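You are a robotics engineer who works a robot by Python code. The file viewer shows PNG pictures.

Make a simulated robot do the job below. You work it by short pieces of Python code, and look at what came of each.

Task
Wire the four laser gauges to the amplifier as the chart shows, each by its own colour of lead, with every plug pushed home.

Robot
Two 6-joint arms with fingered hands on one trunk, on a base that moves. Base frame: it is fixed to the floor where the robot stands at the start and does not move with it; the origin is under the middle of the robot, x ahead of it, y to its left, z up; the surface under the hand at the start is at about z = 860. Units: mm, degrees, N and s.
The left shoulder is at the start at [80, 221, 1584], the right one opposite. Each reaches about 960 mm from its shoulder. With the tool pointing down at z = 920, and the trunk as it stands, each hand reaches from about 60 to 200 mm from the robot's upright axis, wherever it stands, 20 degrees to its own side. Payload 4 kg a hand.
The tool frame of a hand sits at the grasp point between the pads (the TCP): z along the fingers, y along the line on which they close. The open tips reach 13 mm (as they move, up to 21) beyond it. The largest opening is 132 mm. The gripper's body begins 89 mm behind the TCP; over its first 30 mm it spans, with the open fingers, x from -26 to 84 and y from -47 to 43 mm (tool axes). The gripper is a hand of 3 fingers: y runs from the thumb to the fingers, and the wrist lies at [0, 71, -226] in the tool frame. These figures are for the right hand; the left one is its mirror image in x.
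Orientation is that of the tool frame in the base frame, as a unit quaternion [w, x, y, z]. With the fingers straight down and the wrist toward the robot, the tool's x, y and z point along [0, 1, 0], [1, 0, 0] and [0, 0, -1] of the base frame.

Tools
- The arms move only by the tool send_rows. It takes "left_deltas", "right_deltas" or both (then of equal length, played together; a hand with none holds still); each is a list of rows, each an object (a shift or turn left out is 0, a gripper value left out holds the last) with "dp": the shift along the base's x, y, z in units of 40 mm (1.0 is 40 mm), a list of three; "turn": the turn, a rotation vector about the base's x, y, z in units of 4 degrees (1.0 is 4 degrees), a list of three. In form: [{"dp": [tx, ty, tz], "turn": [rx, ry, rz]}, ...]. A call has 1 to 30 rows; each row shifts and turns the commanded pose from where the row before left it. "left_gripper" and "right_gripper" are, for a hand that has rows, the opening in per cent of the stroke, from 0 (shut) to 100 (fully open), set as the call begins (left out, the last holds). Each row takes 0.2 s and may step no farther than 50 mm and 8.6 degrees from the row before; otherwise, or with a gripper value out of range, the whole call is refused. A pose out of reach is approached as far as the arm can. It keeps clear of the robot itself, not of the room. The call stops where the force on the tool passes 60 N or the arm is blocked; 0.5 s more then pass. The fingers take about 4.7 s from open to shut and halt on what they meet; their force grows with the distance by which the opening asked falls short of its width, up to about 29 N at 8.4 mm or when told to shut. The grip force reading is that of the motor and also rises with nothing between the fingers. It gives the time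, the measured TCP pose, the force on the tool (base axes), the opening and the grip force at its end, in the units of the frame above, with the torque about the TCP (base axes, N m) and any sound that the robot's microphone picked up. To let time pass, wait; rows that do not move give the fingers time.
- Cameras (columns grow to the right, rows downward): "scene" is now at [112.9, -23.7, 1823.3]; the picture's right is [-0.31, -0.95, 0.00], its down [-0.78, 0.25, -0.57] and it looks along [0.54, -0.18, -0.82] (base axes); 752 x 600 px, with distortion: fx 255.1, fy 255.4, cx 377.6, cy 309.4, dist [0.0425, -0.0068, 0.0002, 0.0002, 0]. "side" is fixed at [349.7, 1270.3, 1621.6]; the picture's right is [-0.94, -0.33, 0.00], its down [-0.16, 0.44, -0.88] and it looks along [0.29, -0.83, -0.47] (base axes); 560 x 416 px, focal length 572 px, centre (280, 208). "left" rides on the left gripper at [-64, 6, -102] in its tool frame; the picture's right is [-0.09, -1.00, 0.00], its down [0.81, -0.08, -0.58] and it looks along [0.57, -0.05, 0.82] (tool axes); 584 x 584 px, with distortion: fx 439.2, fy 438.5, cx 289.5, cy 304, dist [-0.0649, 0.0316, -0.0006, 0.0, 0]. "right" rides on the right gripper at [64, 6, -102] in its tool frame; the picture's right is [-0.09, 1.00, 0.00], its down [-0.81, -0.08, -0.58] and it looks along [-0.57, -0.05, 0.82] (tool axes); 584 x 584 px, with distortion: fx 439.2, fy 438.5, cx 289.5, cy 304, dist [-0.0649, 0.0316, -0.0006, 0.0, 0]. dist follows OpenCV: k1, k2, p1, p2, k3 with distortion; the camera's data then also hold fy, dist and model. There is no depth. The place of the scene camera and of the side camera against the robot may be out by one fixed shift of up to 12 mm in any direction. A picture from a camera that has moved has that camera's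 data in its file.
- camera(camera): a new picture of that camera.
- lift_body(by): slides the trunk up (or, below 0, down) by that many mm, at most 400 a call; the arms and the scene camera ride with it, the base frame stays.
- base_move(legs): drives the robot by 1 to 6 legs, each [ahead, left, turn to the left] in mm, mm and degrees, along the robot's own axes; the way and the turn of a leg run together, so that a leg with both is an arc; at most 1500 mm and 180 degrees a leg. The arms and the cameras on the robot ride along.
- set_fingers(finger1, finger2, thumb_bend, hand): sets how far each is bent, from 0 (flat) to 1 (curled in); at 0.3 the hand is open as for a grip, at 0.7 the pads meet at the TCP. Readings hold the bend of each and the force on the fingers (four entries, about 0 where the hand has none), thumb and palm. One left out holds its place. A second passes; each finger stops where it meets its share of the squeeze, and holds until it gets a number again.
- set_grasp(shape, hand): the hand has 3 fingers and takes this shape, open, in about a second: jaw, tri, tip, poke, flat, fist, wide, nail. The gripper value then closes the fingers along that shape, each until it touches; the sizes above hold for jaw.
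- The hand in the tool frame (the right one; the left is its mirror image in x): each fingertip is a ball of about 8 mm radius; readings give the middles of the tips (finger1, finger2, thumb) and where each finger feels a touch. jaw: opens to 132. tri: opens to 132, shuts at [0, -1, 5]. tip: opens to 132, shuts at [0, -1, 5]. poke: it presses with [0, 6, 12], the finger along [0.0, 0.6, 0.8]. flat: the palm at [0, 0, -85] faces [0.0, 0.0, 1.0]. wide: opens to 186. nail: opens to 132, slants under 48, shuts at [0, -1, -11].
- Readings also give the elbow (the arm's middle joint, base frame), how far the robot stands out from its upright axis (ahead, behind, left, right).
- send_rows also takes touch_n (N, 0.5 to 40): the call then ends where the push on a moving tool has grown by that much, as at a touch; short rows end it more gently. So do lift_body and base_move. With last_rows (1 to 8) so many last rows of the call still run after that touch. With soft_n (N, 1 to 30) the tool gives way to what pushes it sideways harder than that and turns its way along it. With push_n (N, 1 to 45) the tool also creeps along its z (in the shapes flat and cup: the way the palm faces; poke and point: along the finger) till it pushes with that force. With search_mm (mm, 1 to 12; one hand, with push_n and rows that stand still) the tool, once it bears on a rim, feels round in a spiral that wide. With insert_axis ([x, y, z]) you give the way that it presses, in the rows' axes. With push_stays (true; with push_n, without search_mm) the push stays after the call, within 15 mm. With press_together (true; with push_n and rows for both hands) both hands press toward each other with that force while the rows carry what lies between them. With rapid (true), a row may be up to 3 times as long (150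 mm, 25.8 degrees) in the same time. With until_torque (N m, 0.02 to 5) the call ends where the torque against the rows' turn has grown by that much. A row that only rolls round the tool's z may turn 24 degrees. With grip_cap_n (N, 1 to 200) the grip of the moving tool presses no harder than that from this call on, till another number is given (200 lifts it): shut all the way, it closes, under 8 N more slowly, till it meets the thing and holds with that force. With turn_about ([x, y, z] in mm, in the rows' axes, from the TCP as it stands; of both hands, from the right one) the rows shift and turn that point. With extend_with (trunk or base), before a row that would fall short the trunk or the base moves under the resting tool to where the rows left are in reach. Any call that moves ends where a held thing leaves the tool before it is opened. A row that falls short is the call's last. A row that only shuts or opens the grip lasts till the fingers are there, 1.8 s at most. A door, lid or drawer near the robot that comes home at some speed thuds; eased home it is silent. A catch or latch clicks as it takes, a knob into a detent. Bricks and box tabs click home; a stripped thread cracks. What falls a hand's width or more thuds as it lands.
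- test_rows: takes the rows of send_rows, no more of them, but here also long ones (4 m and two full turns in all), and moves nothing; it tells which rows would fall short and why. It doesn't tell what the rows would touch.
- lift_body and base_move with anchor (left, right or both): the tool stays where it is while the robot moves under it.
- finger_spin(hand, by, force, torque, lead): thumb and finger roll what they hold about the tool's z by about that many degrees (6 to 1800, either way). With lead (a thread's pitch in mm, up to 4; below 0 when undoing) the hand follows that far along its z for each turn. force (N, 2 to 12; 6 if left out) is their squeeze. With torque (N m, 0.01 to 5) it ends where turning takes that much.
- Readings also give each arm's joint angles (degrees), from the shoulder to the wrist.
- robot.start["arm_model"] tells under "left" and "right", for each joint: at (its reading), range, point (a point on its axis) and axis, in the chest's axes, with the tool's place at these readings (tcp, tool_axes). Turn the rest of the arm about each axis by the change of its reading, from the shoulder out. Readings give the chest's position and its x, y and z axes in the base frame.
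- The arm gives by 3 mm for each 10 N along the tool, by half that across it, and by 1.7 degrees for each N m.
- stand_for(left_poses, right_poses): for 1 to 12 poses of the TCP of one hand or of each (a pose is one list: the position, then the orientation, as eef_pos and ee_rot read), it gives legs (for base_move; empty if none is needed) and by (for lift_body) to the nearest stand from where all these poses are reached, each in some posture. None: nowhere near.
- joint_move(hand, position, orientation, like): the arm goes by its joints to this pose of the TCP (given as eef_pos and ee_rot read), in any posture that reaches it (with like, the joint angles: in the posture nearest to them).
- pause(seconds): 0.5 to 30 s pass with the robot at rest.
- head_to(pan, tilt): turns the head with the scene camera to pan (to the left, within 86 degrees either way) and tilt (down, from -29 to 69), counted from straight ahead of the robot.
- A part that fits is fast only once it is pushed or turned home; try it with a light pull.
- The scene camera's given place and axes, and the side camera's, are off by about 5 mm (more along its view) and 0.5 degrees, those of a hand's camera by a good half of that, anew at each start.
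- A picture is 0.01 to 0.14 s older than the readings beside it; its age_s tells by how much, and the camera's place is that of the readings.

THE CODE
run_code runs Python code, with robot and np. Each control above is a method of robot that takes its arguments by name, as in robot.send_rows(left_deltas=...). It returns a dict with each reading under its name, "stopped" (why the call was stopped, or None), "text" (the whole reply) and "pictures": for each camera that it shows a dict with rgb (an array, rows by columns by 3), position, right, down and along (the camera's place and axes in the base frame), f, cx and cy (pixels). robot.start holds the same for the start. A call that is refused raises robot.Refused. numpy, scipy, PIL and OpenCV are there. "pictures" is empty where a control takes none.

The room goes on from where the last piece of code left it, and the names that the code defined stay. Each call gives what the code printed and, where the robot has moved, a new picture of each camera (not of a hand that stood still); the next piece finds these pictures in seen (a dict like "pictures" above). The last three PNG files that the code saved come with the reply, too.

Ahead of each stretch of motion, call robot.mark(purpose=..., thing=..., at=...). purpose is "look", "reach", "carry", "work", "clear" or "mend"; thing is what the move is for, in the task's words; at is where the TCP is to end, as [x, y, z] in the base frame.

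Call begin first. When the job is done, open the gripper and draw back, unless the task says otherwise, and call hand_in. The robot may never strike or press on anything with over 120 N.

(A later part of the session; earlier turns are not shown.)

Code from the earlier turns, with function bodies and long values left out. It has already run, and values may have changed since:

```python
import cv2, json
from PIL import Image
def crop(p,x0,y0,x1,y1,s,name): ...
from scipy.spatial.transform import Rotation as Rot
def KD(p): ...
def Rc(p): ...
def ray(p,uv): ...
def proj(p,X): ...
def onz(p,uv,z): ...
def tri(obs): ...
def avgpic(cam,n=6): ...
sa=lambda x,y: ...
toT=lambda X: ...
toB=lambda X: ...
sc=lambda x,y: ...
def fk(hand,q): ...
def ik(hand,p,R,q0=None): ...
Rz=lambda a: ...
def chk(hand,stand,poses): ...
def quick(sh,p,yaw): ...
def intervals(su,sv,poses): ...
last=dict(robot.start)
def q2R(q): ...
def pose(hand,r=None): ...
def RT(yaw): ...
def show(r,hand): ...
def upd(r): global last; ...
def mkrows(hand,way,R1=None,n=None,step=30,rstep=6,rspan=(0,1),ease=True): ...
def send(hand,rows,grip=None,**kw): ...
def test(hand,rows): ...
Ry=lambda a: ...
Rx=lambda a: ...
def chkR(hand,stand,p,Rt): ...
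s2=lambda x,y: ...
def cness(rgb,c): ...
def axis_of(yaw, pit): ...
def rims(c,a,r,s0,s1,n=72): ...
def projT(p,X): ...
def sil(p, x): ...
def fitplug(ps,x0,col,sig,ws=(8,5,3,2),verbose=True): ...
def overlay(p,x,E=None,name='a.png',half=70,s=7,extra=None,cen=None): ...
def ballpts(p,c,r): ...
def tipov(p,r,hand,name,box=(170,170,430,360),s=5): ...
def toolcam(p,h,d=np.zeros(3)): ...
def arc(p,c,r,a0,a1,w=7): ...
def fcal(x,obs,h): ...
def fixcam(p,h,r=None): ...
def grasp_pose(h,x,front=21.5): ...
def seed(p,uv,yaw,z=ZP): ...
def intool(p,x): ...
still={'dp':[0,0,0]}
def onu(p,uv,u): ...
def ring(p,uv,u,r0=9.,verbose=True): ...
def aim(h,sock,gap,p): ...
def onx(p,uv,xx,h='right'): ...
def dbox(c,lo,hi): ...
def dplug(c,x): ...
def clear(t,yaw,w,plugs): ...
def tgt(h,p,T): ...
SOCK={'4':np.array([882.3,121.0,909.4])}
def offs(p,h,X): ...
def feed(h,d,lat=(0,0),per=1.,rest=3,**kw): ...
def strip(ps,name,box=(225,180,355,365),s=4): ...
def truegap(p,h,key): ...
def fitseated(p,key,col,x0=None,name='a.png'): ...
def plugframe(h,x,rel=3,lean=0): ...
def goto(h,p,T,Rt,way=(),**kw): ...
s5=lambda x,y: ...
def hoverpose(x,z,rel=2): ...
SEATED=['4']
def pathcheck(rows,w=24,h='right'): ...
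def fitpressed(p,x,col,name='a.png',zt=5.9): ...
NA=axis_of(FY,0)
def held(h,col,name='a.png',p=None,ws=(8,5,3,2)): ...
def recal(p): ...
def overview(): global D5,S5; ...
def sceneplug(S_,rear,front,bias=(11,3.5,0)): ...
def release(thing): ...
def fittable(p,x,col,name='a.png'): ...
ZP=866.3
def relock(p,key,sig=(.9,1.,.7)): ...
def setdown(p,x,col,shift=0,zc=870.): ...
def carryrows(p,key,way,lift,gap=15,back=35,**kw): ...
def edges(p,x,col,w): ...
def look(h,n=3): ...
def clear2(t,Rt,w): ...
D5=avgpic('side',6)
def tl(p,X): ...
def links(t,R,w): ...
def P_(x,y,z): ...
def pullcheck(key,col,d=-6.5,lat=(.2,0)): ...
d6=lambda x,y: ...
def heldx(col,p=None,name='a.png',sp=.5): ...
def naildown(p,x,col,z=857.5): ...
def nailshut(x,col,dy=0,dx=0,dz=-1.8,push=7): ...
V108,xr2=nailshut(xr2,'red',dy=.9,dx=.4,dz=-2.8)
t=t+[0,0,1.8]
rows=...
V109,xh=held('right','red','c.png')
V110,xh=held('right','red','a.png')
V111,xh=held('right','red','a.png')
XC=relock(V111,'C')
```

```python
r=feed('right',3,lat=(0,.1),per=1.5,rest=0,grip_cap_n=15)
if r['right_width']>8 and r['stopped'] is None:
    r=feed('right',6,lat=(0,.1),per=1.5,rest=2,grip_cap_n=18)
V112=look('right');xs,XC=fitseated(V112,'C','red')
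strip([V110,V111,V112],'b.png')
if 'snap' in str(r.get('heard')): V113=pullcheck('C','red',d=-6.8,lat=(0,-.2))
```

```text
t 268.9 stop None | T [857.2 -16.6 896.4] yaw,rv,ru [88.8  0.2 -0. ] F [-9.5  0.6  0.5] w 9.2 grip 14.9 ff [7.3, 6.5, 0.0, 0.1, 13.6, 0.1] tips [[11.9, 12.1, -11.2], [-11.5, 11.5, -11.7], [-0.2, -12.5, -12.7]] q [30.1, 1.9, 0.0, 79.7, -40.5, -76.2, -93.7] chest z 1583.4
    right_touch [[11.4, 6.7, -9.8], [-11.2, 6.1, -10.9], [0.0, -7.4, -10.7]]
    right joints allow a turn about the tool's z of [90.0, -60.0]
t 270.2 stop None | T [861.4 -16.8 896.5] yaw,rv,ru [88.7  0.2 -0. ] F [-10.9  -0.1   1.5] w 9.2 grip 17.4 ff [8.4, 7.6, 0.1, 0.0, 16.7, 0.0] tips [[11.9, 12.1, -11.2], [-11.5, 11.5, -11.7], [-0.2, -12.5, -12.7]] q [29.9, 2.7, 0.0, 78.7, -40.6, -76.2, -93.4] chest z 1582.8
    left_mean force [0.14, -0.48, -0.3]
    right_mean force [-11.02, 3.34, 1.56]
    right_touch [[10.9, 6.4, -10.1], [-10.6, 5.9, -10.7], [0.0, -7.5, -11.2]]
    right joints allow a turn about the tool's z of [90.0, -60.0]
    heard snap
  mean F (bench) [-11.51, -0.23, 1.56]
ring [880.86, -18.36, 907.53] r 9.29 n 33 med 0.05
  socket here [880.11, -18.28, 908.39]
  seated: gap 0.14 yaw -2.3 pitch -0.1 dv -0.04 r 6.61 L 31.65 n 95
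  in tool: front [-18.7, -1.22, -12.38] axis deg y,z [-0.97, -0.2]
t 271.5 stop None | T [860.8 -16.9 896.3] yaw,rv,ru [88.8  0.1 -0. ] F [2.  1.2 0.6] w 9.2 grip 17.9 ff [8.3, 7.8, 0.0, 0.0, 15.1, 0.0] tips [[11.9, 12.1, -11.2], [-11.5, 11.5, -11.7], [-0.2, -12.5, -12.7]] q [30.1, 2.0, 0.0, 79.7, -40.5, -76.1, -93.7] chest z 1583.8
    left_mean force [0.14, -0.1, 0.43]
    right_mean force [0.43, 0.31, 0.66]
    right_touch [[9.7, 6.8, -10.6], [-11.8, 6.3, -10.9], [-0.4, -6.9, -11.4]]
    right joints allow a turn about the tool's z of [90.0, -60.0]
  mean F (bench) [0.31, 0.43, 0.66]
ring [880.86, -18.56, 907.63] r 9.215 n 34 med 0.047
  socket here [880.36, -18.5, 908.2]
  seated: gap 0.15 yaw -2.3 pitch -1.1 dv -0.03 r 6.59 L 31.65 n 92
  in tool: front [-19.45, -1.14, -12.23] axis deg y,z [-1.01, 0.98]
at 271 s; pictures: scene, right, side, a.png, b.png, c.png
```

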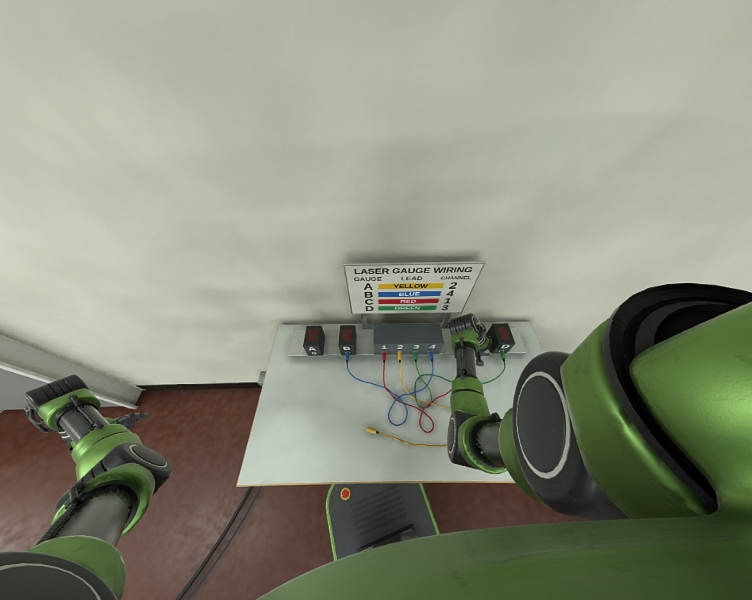

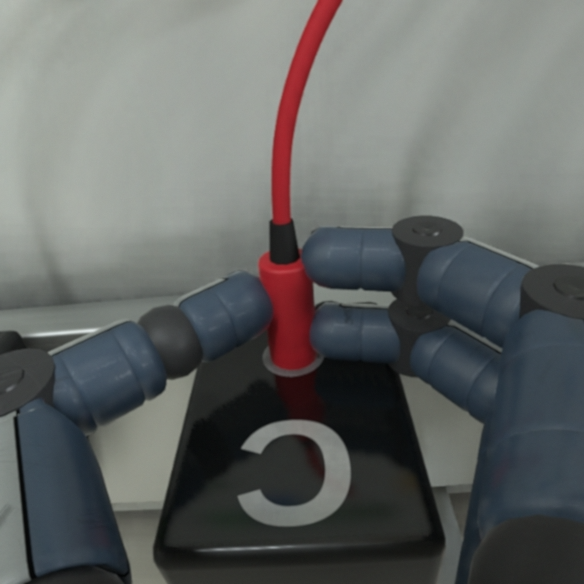

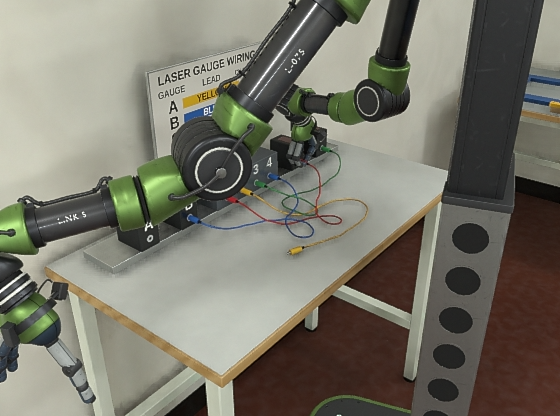

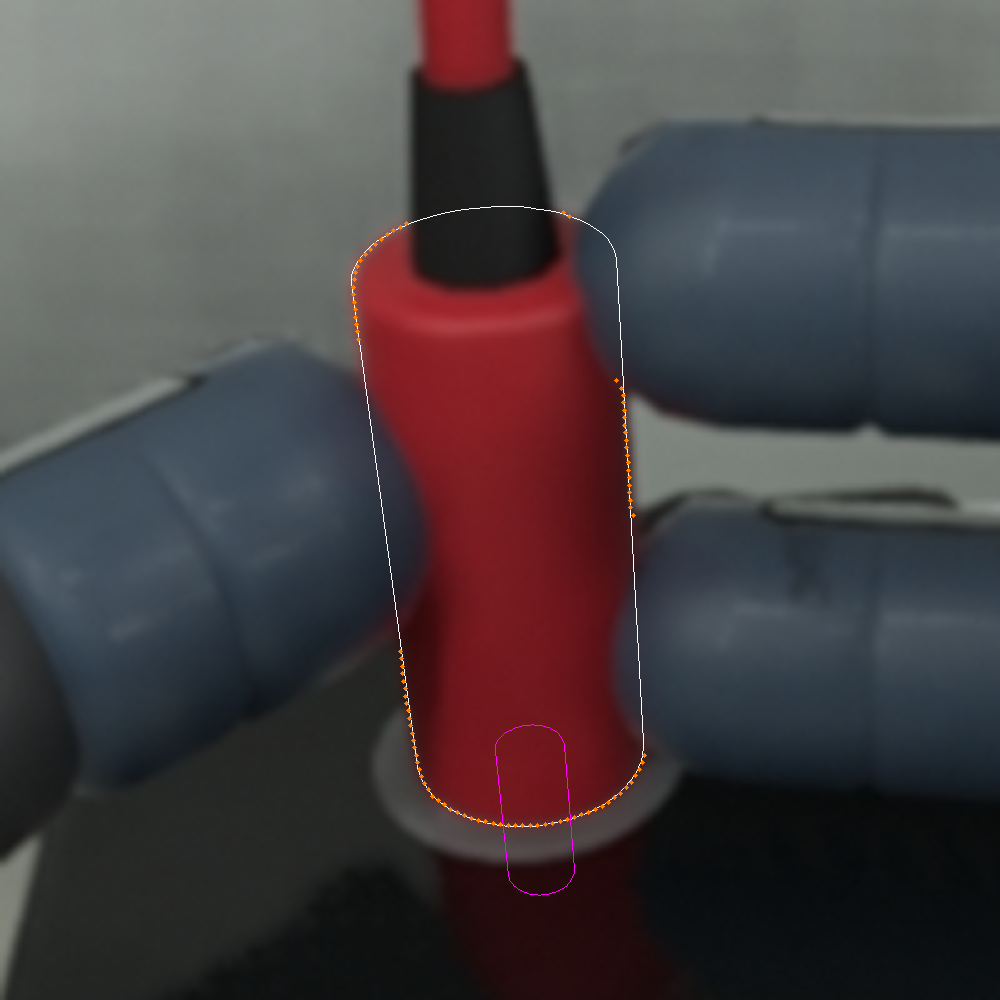

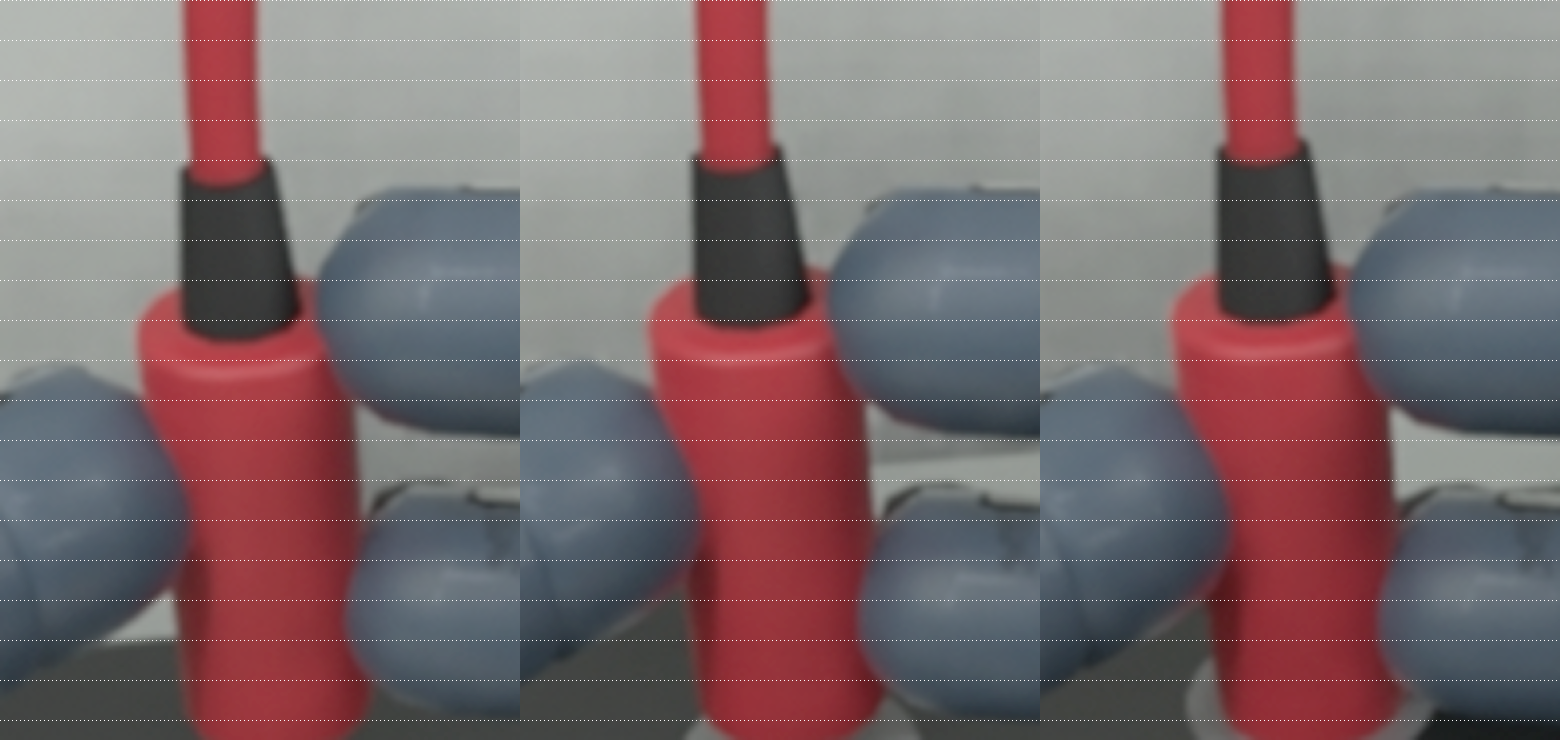

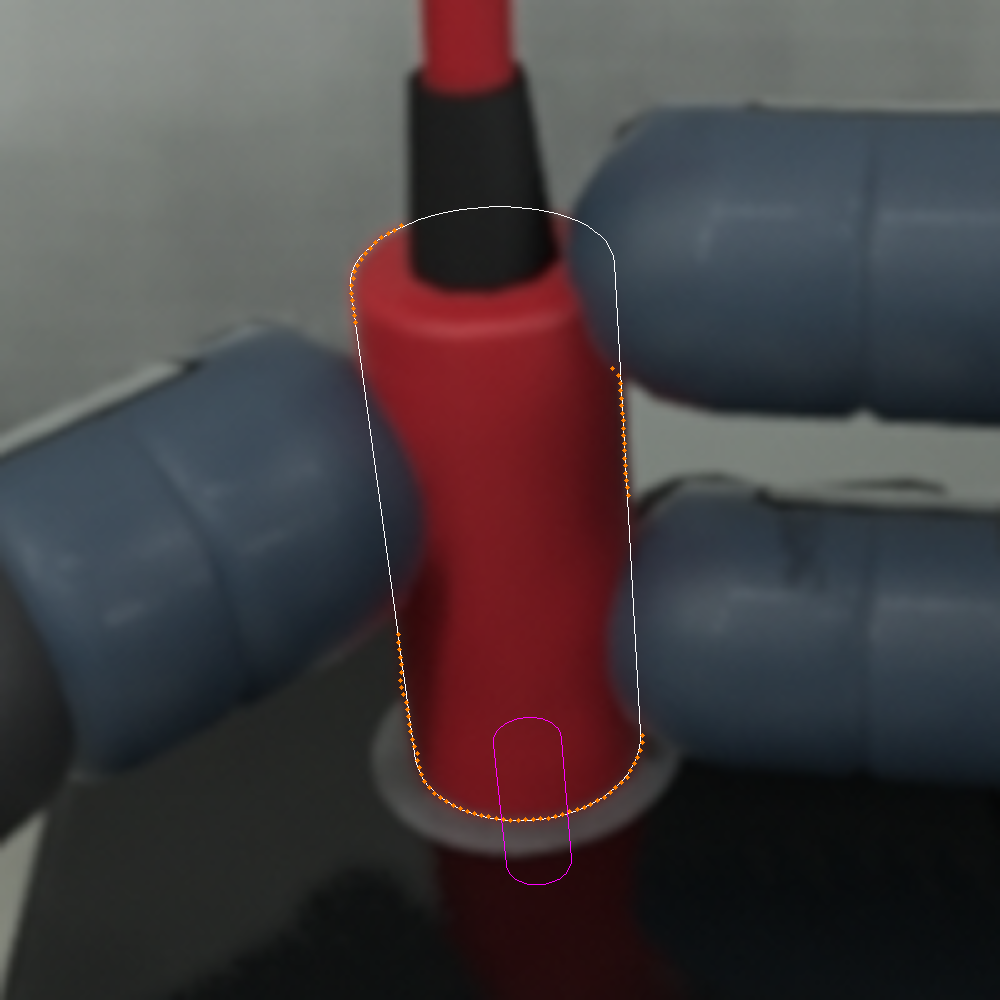

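```python
V113=pullcheck('C','red',d=-2.0,lat=(0,0))
```

```text
t 272.1 stop None | T [861.  -16.9 898. ] yaw,rv,ru [88.8  0.1 -0. ] F [ 7.   0.9 -0.7] w 8.9 grip 18.0 ff [7.8, 7.3, 0.0, 0.0, 14.1, 0.1] tips [[11.9, 12.1, -11.2], [-12.7, 11.6, -11.1], [-0.2, -12.5, -12.7]] q [30.2, 1.8, 0.0, 80.2, -40.4, -76.2, -93.9] chest z 1582.9
    left_mean force [-0.16, 0.32, 0.2]
    right_mean force [5.31, -1.45, -0.73]
    right_touch [[10.0, 5.4, -10.2], [-10.5, 5.8, -10.3], [0.2, -7.2, -11.0]]
    right joints allow a turn about the tool's z of [90.0, -60.0]
  mean F (bench) [5.5, 0.26, -0.73]
ring [880.86, -18.11, 908.99] r 9.192 n 32 med 0.042
  socket here [880.99, -18.12, 908.84]
  seated: gap 0.01 yaw -1.6 pitch -1.7 dv -0.14 r 6.64 L 31.65 n 91
  in tool: front [-20.16, -0.98, -11.12] axis deg y,z [-0.39, 1.55]
t 274.4 stop None | T [861.1 -17.3 898. ] yaw,rv,ru [88.8  0.2 -0. ] F [-0.4  0.3  0.2] w 22.2 grip 0.0 ff [0.1, 0.0, 0.0, 0.0, 0.0, 0.0] tips [[12.7, 19.1, -11.3], [-11.7, 19.0, -11.3], [0.1, -20.2, -11.4]] q [30.1, 2.1, 0.0, 79.8, -40.5, -76.2, -93.9] chest z 1584.2
    left_mean force [-0.07, -0.43, -0.19]
    right_mean force [0.67, -0.19, -0.02]
    right joints allow a turn about the tool's z of [90.0, -60.0]
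ring [880.86, -17.7, 908.79] r 9.091 n 41 med 0.045
  socket here [881.21, -17.74, 908.38]
  seated: gap 0.34 yaw -1.3 pitch -1.7 dv -0.08 r 6.72 L 31.64 n 189
  in tool: front [-19.91, -0.66, -11.12] axis deg y,z [-0.09, 1.43]
at 274 s; pictures: scene, right, side, c.png, a.png, b.png
```

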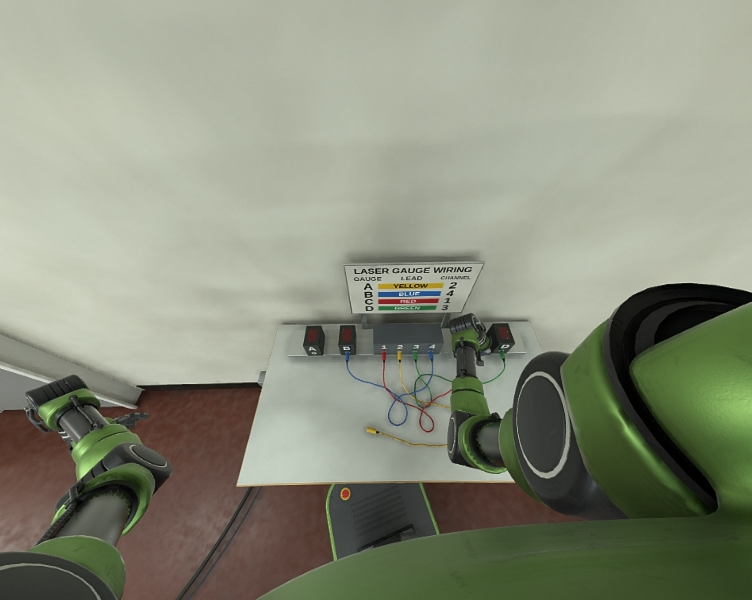

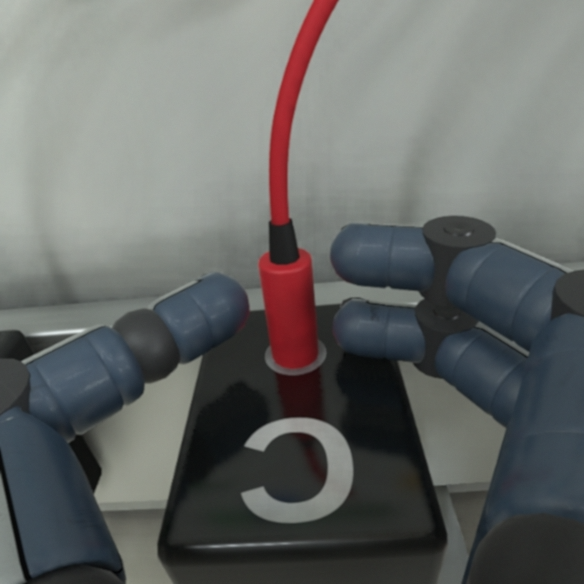

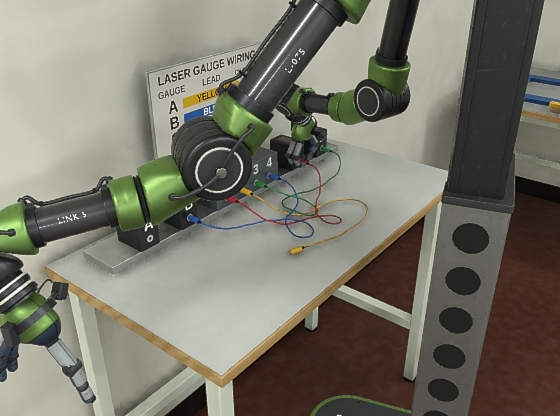

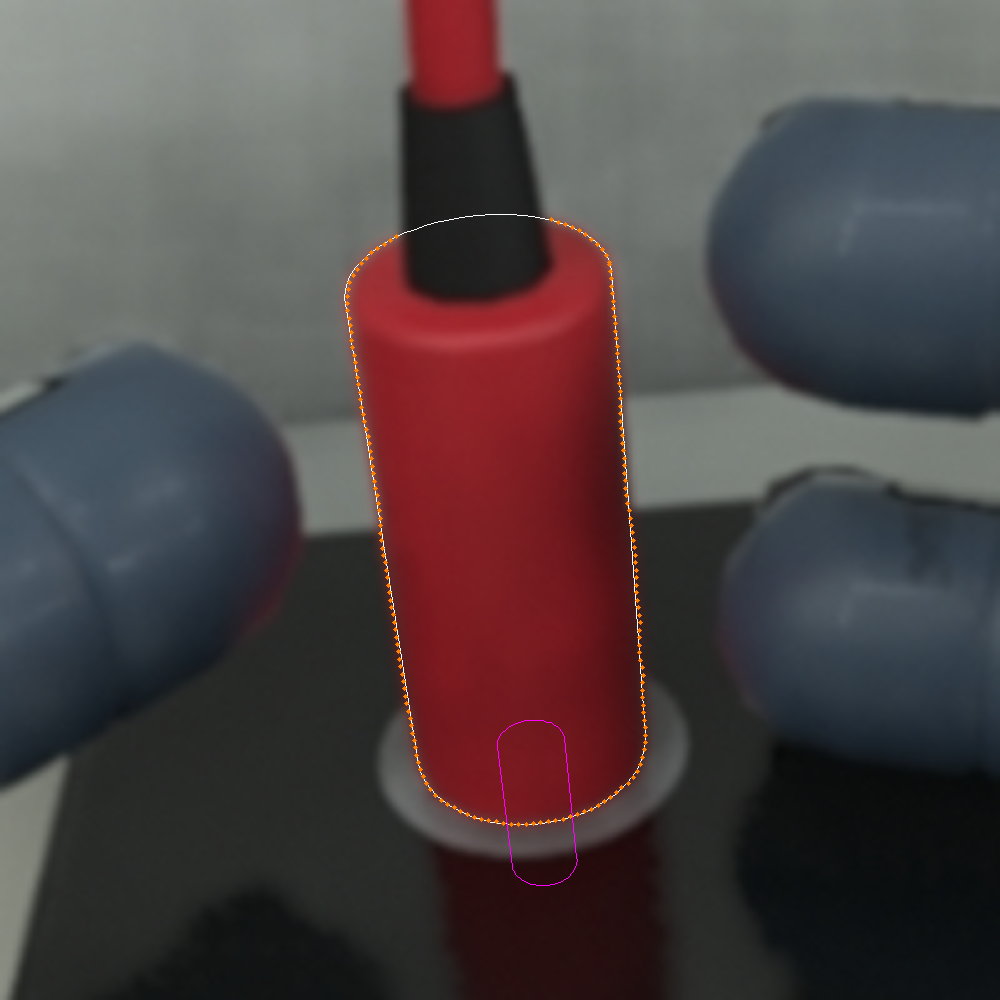

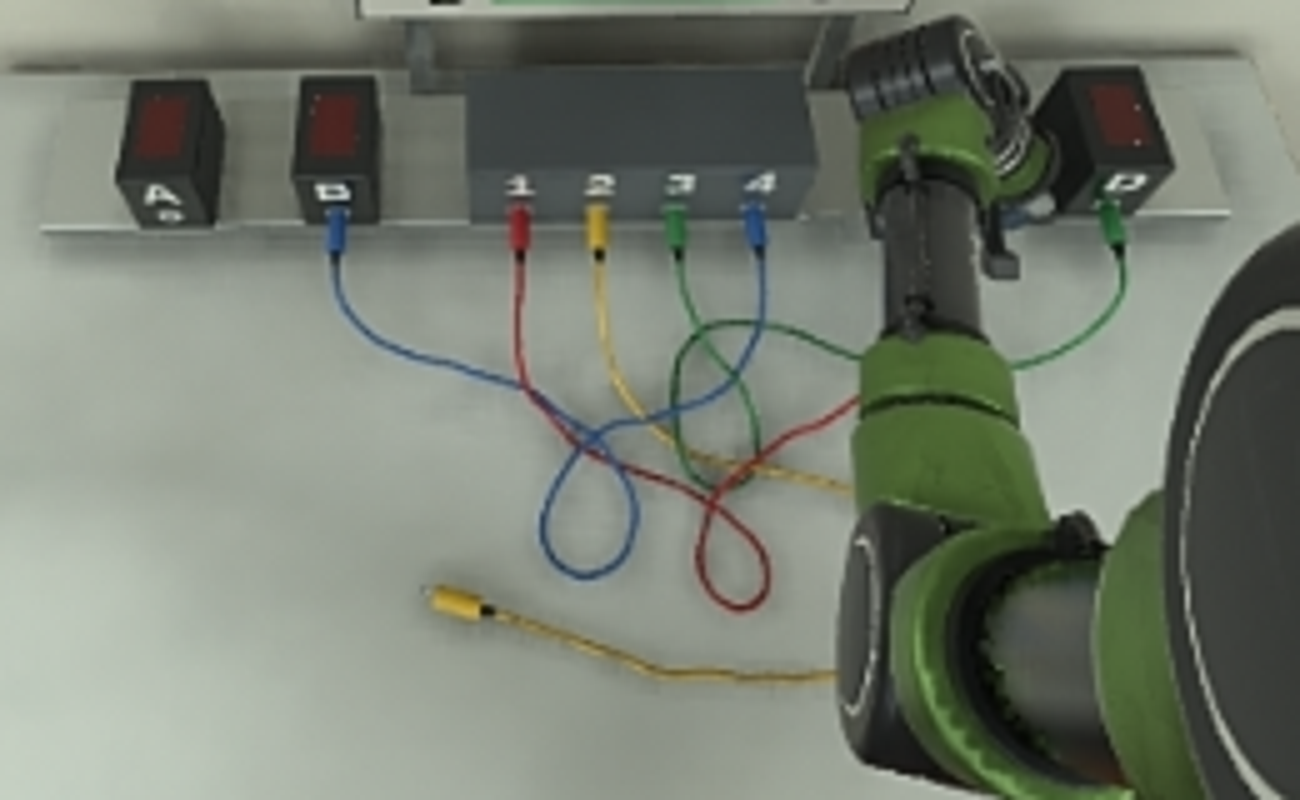

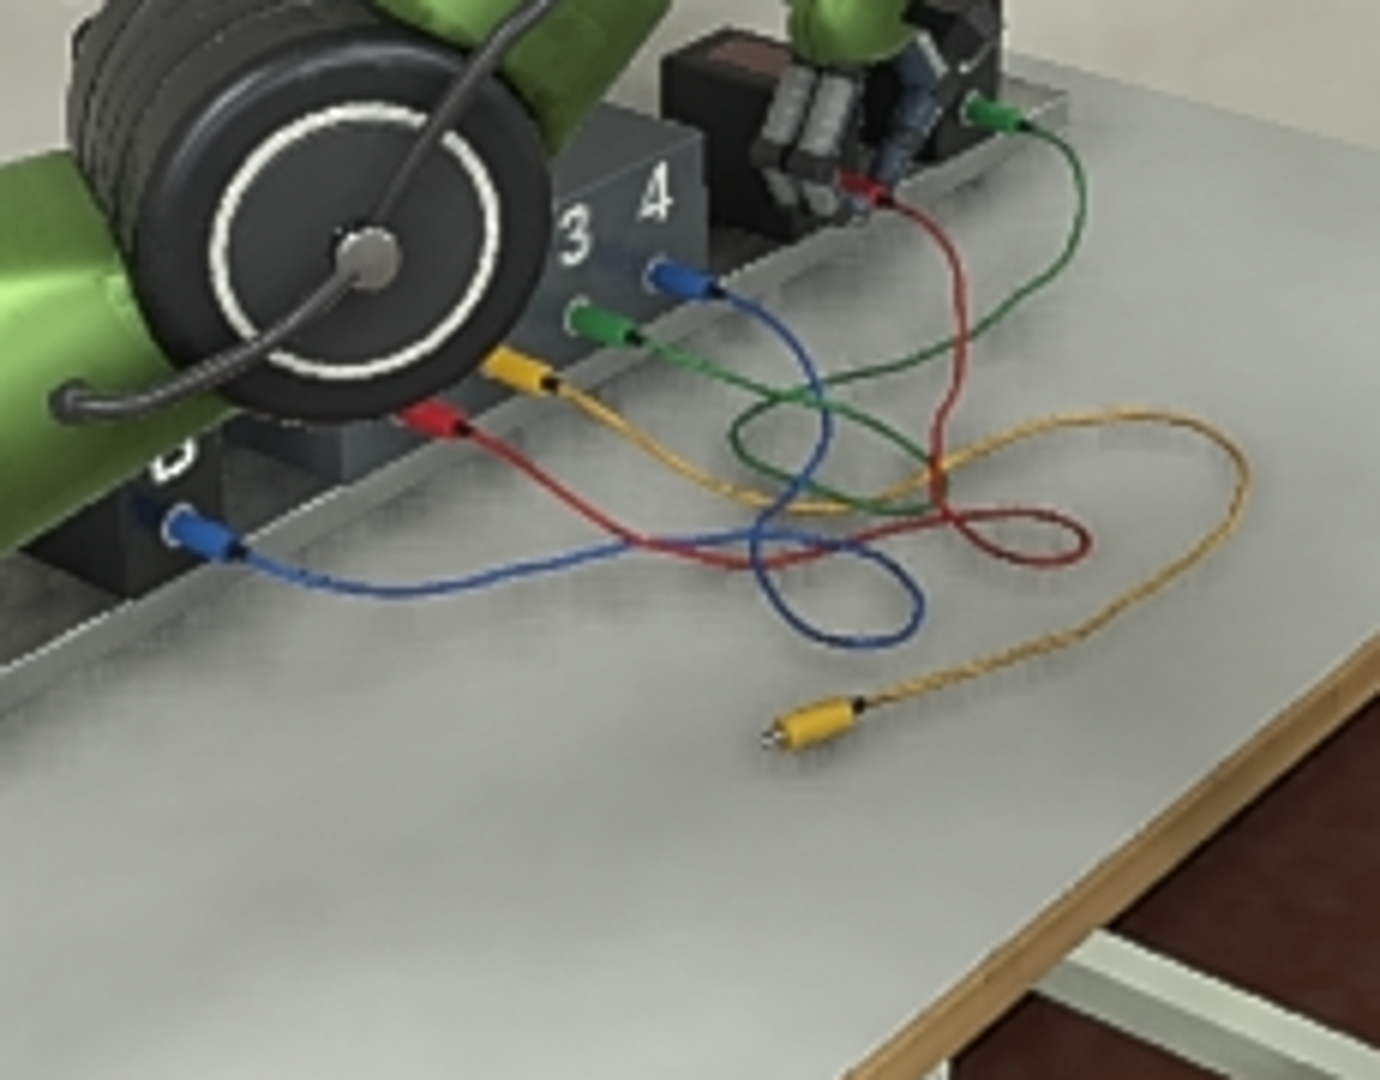

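```python
print(SEATED)
xy2=sceneplug(S5,(481,608),(433,596),bias=(4.5,3.5,0));xy2[2]=ZP
g,yaw=hoverpose(xy2,880,rel=0);print(g,yaw)
p0,R0=pose('right')
def chain(poses,step=60):
    rows=[];p,R=pose('right')
    for T_,y_ in poses:
        q=toB(T_);R1=RT(y_);rv=np.degrees(Rot.from_matrix(R1@R.T).as_rotvec());n=int(max(1,np.ceil(np.linalg.norm(q-p)/step)))
        rows+=[{'dp':((q-p)/n/40).tolist(),'turn':(rv/n/4).tolist()}]*n;p,R=q,R1
    return rows
for dz in (0,80,100,120,140):
    Z=np.array([0,0,dz]);print('--- drop',dz)
    rows=chain([(toT(p0)+[-20,0,40],89),(np.array([720,200,940+dz*.6]),130),(g+Z,yaw),(g+Z-[0,0,26],yaw),(g+Z+[20,40,40],yaw-5),(np.array([780,565,915])+Z,95),(SOCK['A']+[-10,0,-13]+Z,89)],70)
    print(len(rows));test('right',rows)
```

```text
['4', 'D', '2', 'B', '1', '3', 'C']
[625.6 367.5 867.   76.3   0.    7.   32. ]
[620.6 347.1 880. ] 166.29434996322453
--- drop 0
17
right hand would fall short: row 16, 17 (row 16: the arm is stretched; short by 46.0 mm and 3.0 degrees; the last pose is in reach with the trunk moved by -150.0 mm; with extend_with the robot looks for a place from which the rows are in reach)
right fingertips at the last pose, as now bent (base frame): [[1006.0, 294.0, 906.0], [1029.0, 286.0, 906.0], [1005.0, 253.0, 907.0]]
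--- drop 80
17
right hand would fall short: row 14, 15, 16, 17 (row 14: joint 5 at its end (1 is at the shoulder); short by 31.0 mm and 9.0 degrees; the last pose is in reach with the trunk moved by -50.0 mm; with extend_with the robot looks for a place from which the rows are in reach)
right fingertips at the last pose, as now bent (base frame): [[1006.0, 294.0, 986.0], [1029.0, 286.0, 986.0], [1005.0, 253.0, 987.0]]
--- drop 100
17
right hand would fall short: row 14, 15, 16, 17 (row 14: joint 5 at its end (1 is at the shoulder); short by 57.0 mm and 16.0 degrees; the last pose is in reach with the trunk moved by -50.0 mm; with extend_with the robot looks for a place from which the rows are in reach)
right fingertips at the last pose, as now bent (base frame): [[1006.0, 294.0, 1006.0], [1029.0, 286.0, 1006.0], [1005.0, 253.0, 1007.0]]
--- drop 120
17
right hand would fall short: row 13, 14, 15, 16, 17 (row 13: joint 5 at its end (1 is at the shoulder); short by 21.0 mm and 7.0 degrees; another posture of the arm reaches the last pose; with extend_with the robot looks for a place from which the rows are in reach)
right fingertips at the last pose, as now bent (base frame): [[1006.0, 294.0, 1026.0], [1029.0, 286.0, 1026.0], [1005.0, 253.0, 1027.0]]
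--- drop 140
17
right hand would fall short: row 13, 14, 15, 16, 17 (row 13: joint 5 at its end (1 is at the shoulder); short by 41.0 mm and 12.0 degrees; another posture of the arm reaches the last pose; with extend_with the robot looks for a place from which the rows are in reach)
right fingertips at the last pose, as now bent (base frame): [[1006.0, 294.0, 1046.0], [1029.0, 286.0, 1046.0], [1005.0, 253.0, 1047.0]]
at 274 s; pictures: scene, side
```

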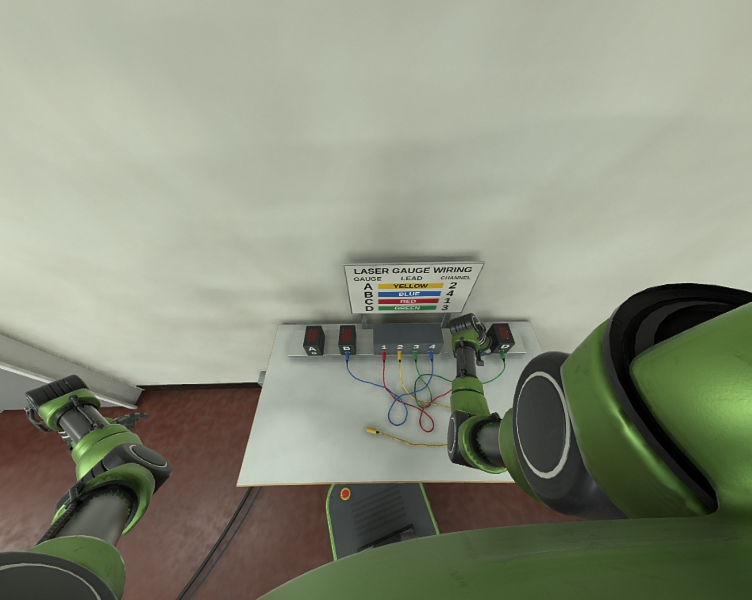

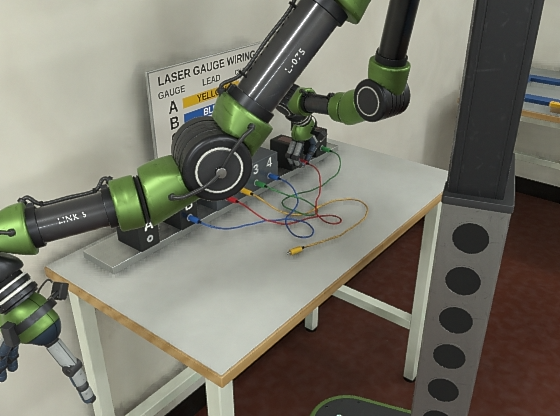

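```python
print(robot.start['arm_model']['right'])
def pq(T_,y_):
    q=Rot.from_matrix(RT(y_)).as_quat();return toB(T_).tolist()+[q[3],q[0],q[1],q[2]]
s=robot.stand_for(right_poses=[pq(g,yaw),pq(g-[0,0,26],yaw),pq([780,565,915],100),pq(SOCK['A']+[-10,0,-13],89),pq(SOCK['A']+[-45,0,20],89)])
print({k:v for k,v in s.items() if k in('legs','by','text')} if isinstance(s,dict) else s)
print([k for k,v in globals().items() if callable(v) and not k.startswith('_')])
print(last['robot x, y, heading'],last['stands out'],last['chest position'],last['left_eef_pos'])
Image.fromarray(cv2.resize(S5['rgb'][280:600,180:620],None,fx=3,fy=3,interpolation=cv2.INTER_CUBIC)).save('a.png')
Image.fromarray(cv2.resize(D5['rgb'],None,fx=2.5,fy=2.5,interpolation=cv2.INTER_CUBIC)).save('b.png')
```

```text
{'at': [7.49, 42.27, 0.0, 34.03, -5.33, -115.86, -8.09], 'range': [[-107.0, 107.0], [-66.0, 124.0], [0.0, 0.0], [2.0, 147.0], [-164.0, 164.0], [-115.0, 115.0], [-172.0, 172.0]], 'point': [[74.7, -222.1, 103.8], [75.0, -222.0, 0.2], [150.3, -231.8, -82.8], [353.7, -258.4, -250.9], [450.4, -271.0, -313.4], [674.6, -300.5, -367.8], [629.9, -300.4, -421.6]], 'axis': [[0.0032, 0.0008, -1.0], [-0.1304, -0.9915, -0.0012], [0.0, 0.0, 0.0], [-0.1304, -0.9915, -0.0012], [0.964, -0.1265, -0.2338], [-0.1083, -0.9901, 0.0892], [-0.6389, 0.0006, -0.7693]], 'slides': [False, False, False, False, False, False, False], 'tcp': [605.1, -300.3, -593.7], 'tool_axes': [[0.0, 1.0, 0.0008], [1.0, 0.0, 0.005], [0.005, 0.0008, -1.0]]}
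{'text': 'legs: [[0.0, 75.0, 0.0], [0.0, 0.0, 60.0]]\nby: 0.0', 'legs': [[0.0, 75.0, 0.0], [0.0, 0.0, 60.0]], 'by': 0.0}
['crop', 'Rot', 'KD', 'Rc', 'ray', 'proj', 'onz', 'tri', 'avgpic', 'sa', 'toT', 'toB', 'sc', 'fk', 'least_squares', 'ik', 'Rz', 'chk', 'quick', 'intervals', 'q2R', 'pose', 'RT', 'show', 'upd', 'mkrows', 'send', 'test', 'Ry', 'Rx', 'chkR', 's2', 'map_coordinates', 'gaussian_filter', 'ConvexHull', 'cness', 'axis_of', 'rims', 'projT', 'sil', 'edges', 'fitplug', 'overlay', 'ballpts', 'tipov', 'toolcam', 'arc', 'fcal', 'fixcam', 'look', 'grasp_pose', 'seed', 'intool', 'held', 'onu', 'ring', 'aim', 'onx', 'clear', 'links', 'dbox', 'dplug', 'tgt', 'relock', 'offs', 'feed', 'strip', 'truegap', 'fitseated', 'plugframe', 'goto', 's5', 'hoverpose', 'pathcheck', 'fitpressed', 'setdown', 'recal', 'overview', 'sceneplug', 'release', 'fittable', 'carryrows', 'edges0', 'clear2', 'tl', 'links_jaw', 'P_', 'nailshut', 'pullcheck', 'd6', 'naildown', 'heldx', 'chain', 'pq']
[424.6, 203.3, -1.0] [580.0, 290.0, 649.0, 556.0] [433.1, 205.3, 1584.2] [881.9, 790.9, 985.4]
at 274 s; pictures: scene, side, a.png, b.png
```

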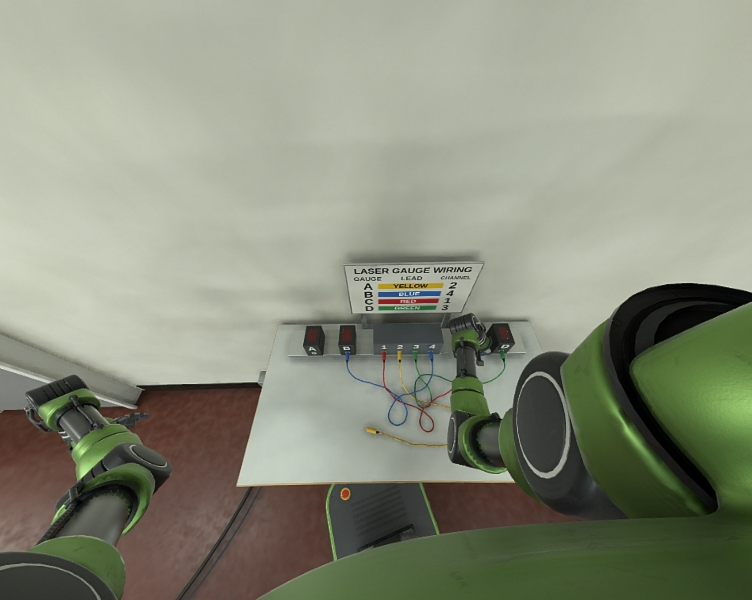

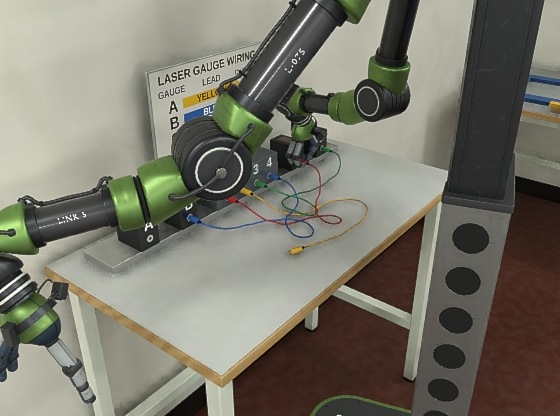

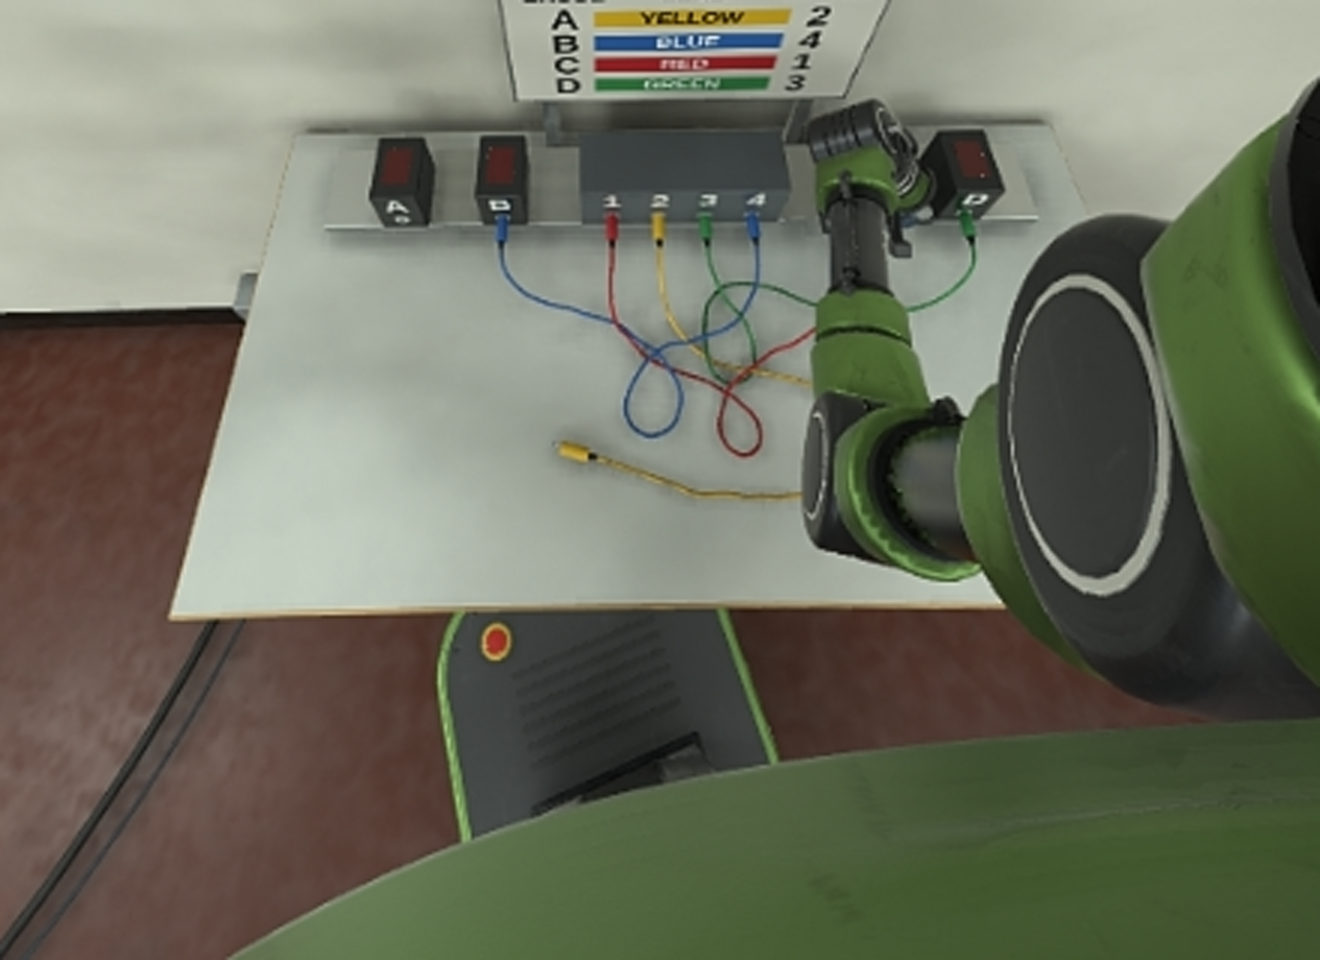

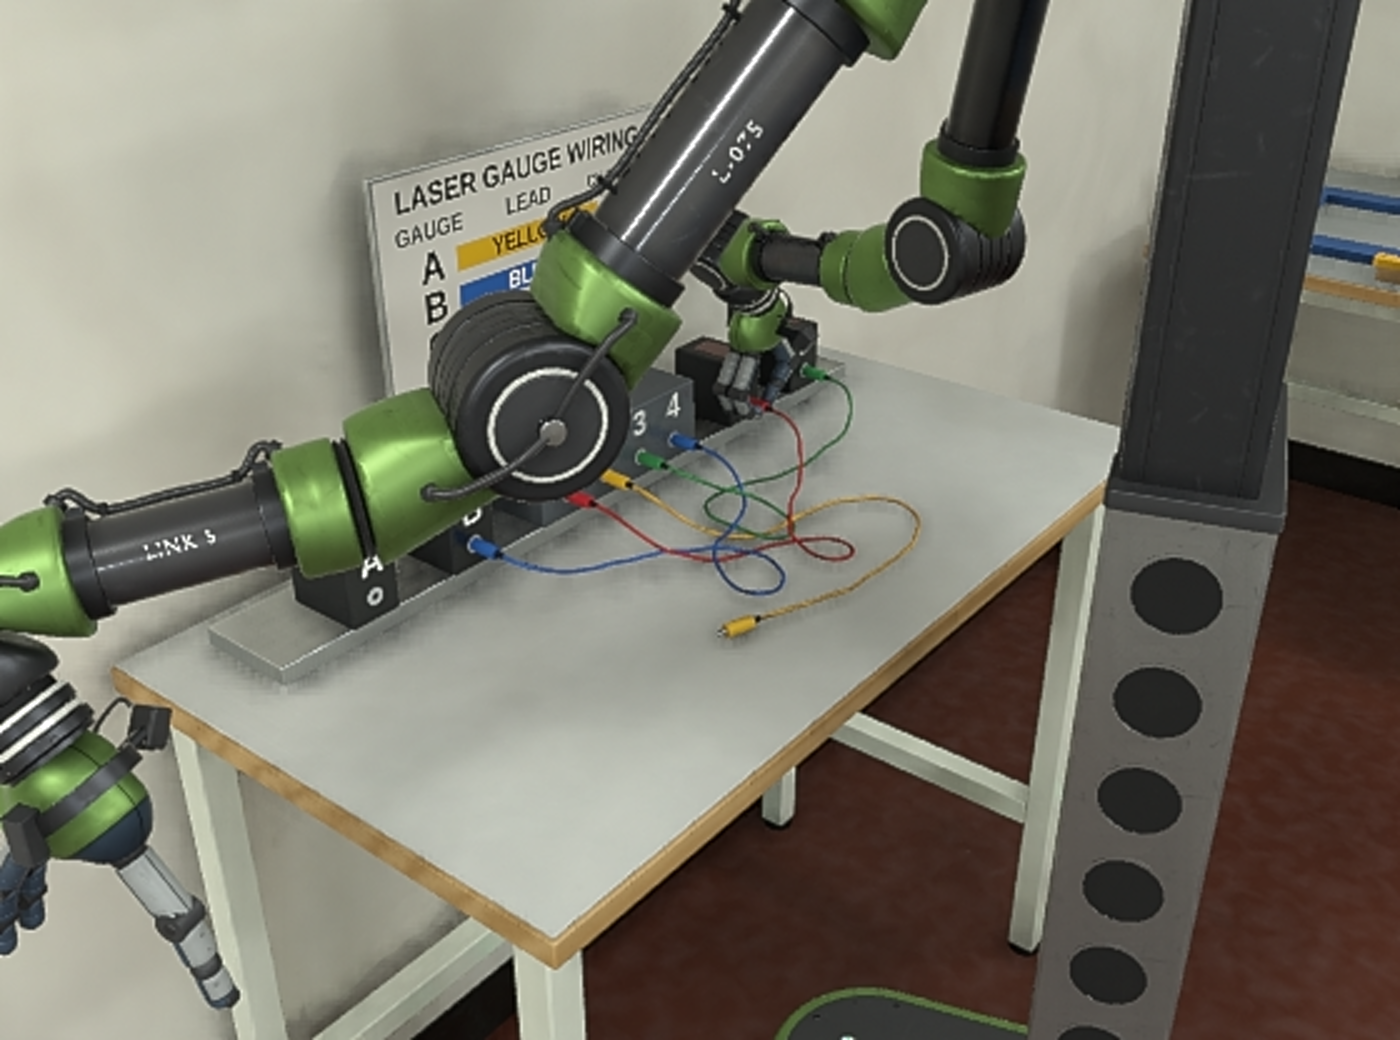

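```python
c3=lambda x,y:(180+(x+.5)/3-.5,280+(y+.5)/3-.5)
for z in (200,300):
    print(z,[np.round(toT(onz(S5,c3(*q),z)))[:2].tolist() for q in [(438,690),(462,612),(462,835),(725,610),(775,760)]])
    print(' side',[np.round(toT(onz(D5,(x/2.5,y/2.5),z)))[:2].tolist() for x,y in [(778,1035),(810,1000),(860,988),(1030,1022)]])
print('table corner',toT(onz(S5,c3(170,615),860)),toT(onz(D5,(555/2.5,940/2.5),860)))
print('floor cable',[np.round(toT(onz(S5,c3(*q),0)))[:2].tolist() for q in [(240,625),(30,950)]])
print('left wall foot',[np.round(toT(onz(S5,q,0)))[:2].tolist() for q in [(140,388),(135,408),(0,410),(60,408)]])
```

```text
200 [[394.0, 593.0], [496.0, 562.0], [226.0, 538.0], [491.0, 107.0], [301.0, 52.0]]
 side [[644.0, 234.0], [644.0, 161.0], [604.0, 104.0], [401.0, 21.0]]
300 [[398.0, 577.0], [494.0, 549.0], [240.0, 526.0], [489.0, 121.0], [310.0, 70.0]]
 side [[595.0, 310.0], [595.0, 242.0], [557.0, 189.0], [369.0, 112.0]]
table corner [487.5 767.1 860. ] [497.1 762.8 860. ]
floor cable [[493.0, 1013.0], [90.0, 1233.0]]
left wall foot [[1094.0, 1984.0], [960.0, 1947.0], [976.0, 2792.0], [977.0, 2424.0]]
at 274 s; pictures: none, as the robot has not moved
```

```python
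C0=np.array(last['chest position']);CR=np.array(last['chest axes']).T;B0=np.r_[last['robot x, y, heading'][:2],0];H0=last['robot x, y, heading'][2]
PS=[(g+[0,0,40],yaw),(g-[0,0,26],yaw),(np.array([700,480,910]),130),(np.array([790,568,905]),92),(SOCK['A']+[-36,0,-10],89),(SOCK['A']+[-12,0,-13],89),(SOCK['A']+[-40,0,25],89)]
def stand(a,l,tn,dz=0):
    Bn=B0+Rz(H0+tn/2)@[a,l,0];C=Bn+Rz(tn)@(C0-B0)+[0,0,dz];Rc_=Rz(tn)@CR;q=np.array([-50,0,0,80,-40,-70,-95.])
    print('stand',a,l,tn,dz,'centre T',np.round(toT(Bn))[:2])
    for T_,y_ in PS:
        q,e=ik('right',Rc_.T@(toB(T_)-C),Rc_.T@RT(y_),q);print('   ',np.round(q).astype(int),round(e,1))
for s_ in [(30,100,0),(25,80,15),(15,50,25),(0,0,35),(25,80,25)]: stand(*s_)
```

```text
stand 30 100 0 0 centre T [340. 429.]
    [-44 -36   0 113 -41 -71 -93] 0.0
    [-44 -32   0  99 -44 -63 -86] 0.0
    [-43  -6   0  90 -38 -98 -71] 0.0
    [ -36   22    0   54  -25 -107  -40] 0.0
    [-30  36   0  29 -26 -96 -38] 0.0
    [-28  44   0  12 -26 -87 -35] 4.6
    [ -30   30    0   47  -26 -107  -42] 0.0
stand 25 80 15 0 centre T [331. 408.]
    [-39 -41   0 115 -42 -75 -84] 0.0
    [-39 -36   0 101 -44 -68 -77] 0.0
    [ -31  -11    0   95  -37 -100  -68] 0.0
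    [ -22   15    0   65  -25 -111  -40] 0.0
    [ -16   24    0   49  -26 -104  -40] 0.0
    [ -14   29    0   41  -26 -100  -41] 0.0
    [ -16   21    0   60  -27 -112  -44] 0.0
stand 15 50 25 0 centre T [329. 375.]
    [-40 -42   0 115 -40 -81 -75] 0.0
    [-40 -37   0 101 -42 -74 -69] 0.0
    [ -24  -13    0   97  -36 -102  -65] 0.0
    [ -14   12    0   68  -24 -113  -39] 0.0
    [  -8   21    0   55  -25 -107  -40] 0.0
    [  -6   25    0   48  -26 -103  -40] 0.0
    [  -8   18    0   65  -26 -114  -43] 0.0
stand 0 0 35 0 centre T [341. 325.]
    [-45 -40   0 115 -37 -91 -64] 0.0
    [-45 -35   0 101 -37 -84 -59] 0.0
    [ -20  -12    0   96  -34 -105  -60] 0.0
    [  -8   11    0   69  -22 -114  -35] 0.0
    [  -1   19    0   57  -23 -109  -37] 0.0
    [   1   23    0   51  -24 -106  -38] 0.0
    [  -1   17    0   66  -24 -115  -40] 0.0
stand 25 80 25 0 centre T [323. 406.]
    [-31 -46   0 116 -42 -73 -79] 0.0
    [-31 -41   0 102 -44 -67 -73] 0.0
    [-21 -17   0 100 -37 -99 -68] 0.0
    [ -11    8    0   73  -26 -112  -42] 0.0
    [  -5   17    0   60  -27 -107  -43] 0.0
    [  -3   21    0   54  -28 -104  -44] 0.0
    [  -5   15    0   70  -28 -113  -46] 0.0
at 274 s; pictures: none, as the robot has not moved
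```

```python
LEG=(25,75,14);stand(*LEG)
Bn=B0+Rz(H0+LEG[2]/2)@[LEG[0],LEG[1],0]
gh=g.copy();gh[2]=902
pre=B0+Rz(-LEG[2])@(toB(gh)-Bn);print(toT(pre))
p0=pose('right')[0]
rows=mkrows('right',[p0+toB([-14,0,38]),toB([740,70,938]),pre],RT(yaw-LEG[2]),rspan=(.15,.95),n=17)
print(max(np.linalg.norm(r_['turn'])*4 for r_ in rows),max(np.linalg.norm(r_['dp'])*40 for r_ in rows));pathcheck(rows,22);test('right',rows+[{'dp':[0,0,-24/40]}]*2)
```

```text
stand 25 75 14 0 centre T [333. 403.]
    [-41 -40   0 114 -41 -76 -83] 0.0
    [-41 -35   0 101 -43 -69 -76] 0.0
    [ -33  -10    0   94  -37 -100  -68] 0.0
    [ -24   16    0   63  -25 -111  -39] 0.0
    [ -18   25    0   47  -25 -104  -39] 0.0
    [ -16   30    0   39  -26 -100  -40] 0.0
    [ -18   22    0   59  -26 -111  -43] 0.0
[606.1 200.6 902. ]
6.997886785245101 31.748943550862823
clear boxes [  0   3  11  28  51  71  88 106 124 138 153 169 183 195 205 212 215] 
 plugs [  2   7  17  26  39  57  76  99 121 128 137 148 160 172 180 187 189]
every row is in reach
right fingertips at the last pose, as now bent (base frame): [[614.0, 10.0, 864.0], [631.0, 27.0, 864.0], [650.0, -10.0, 865.0]]
at 274 s; pictures: scene, side
```

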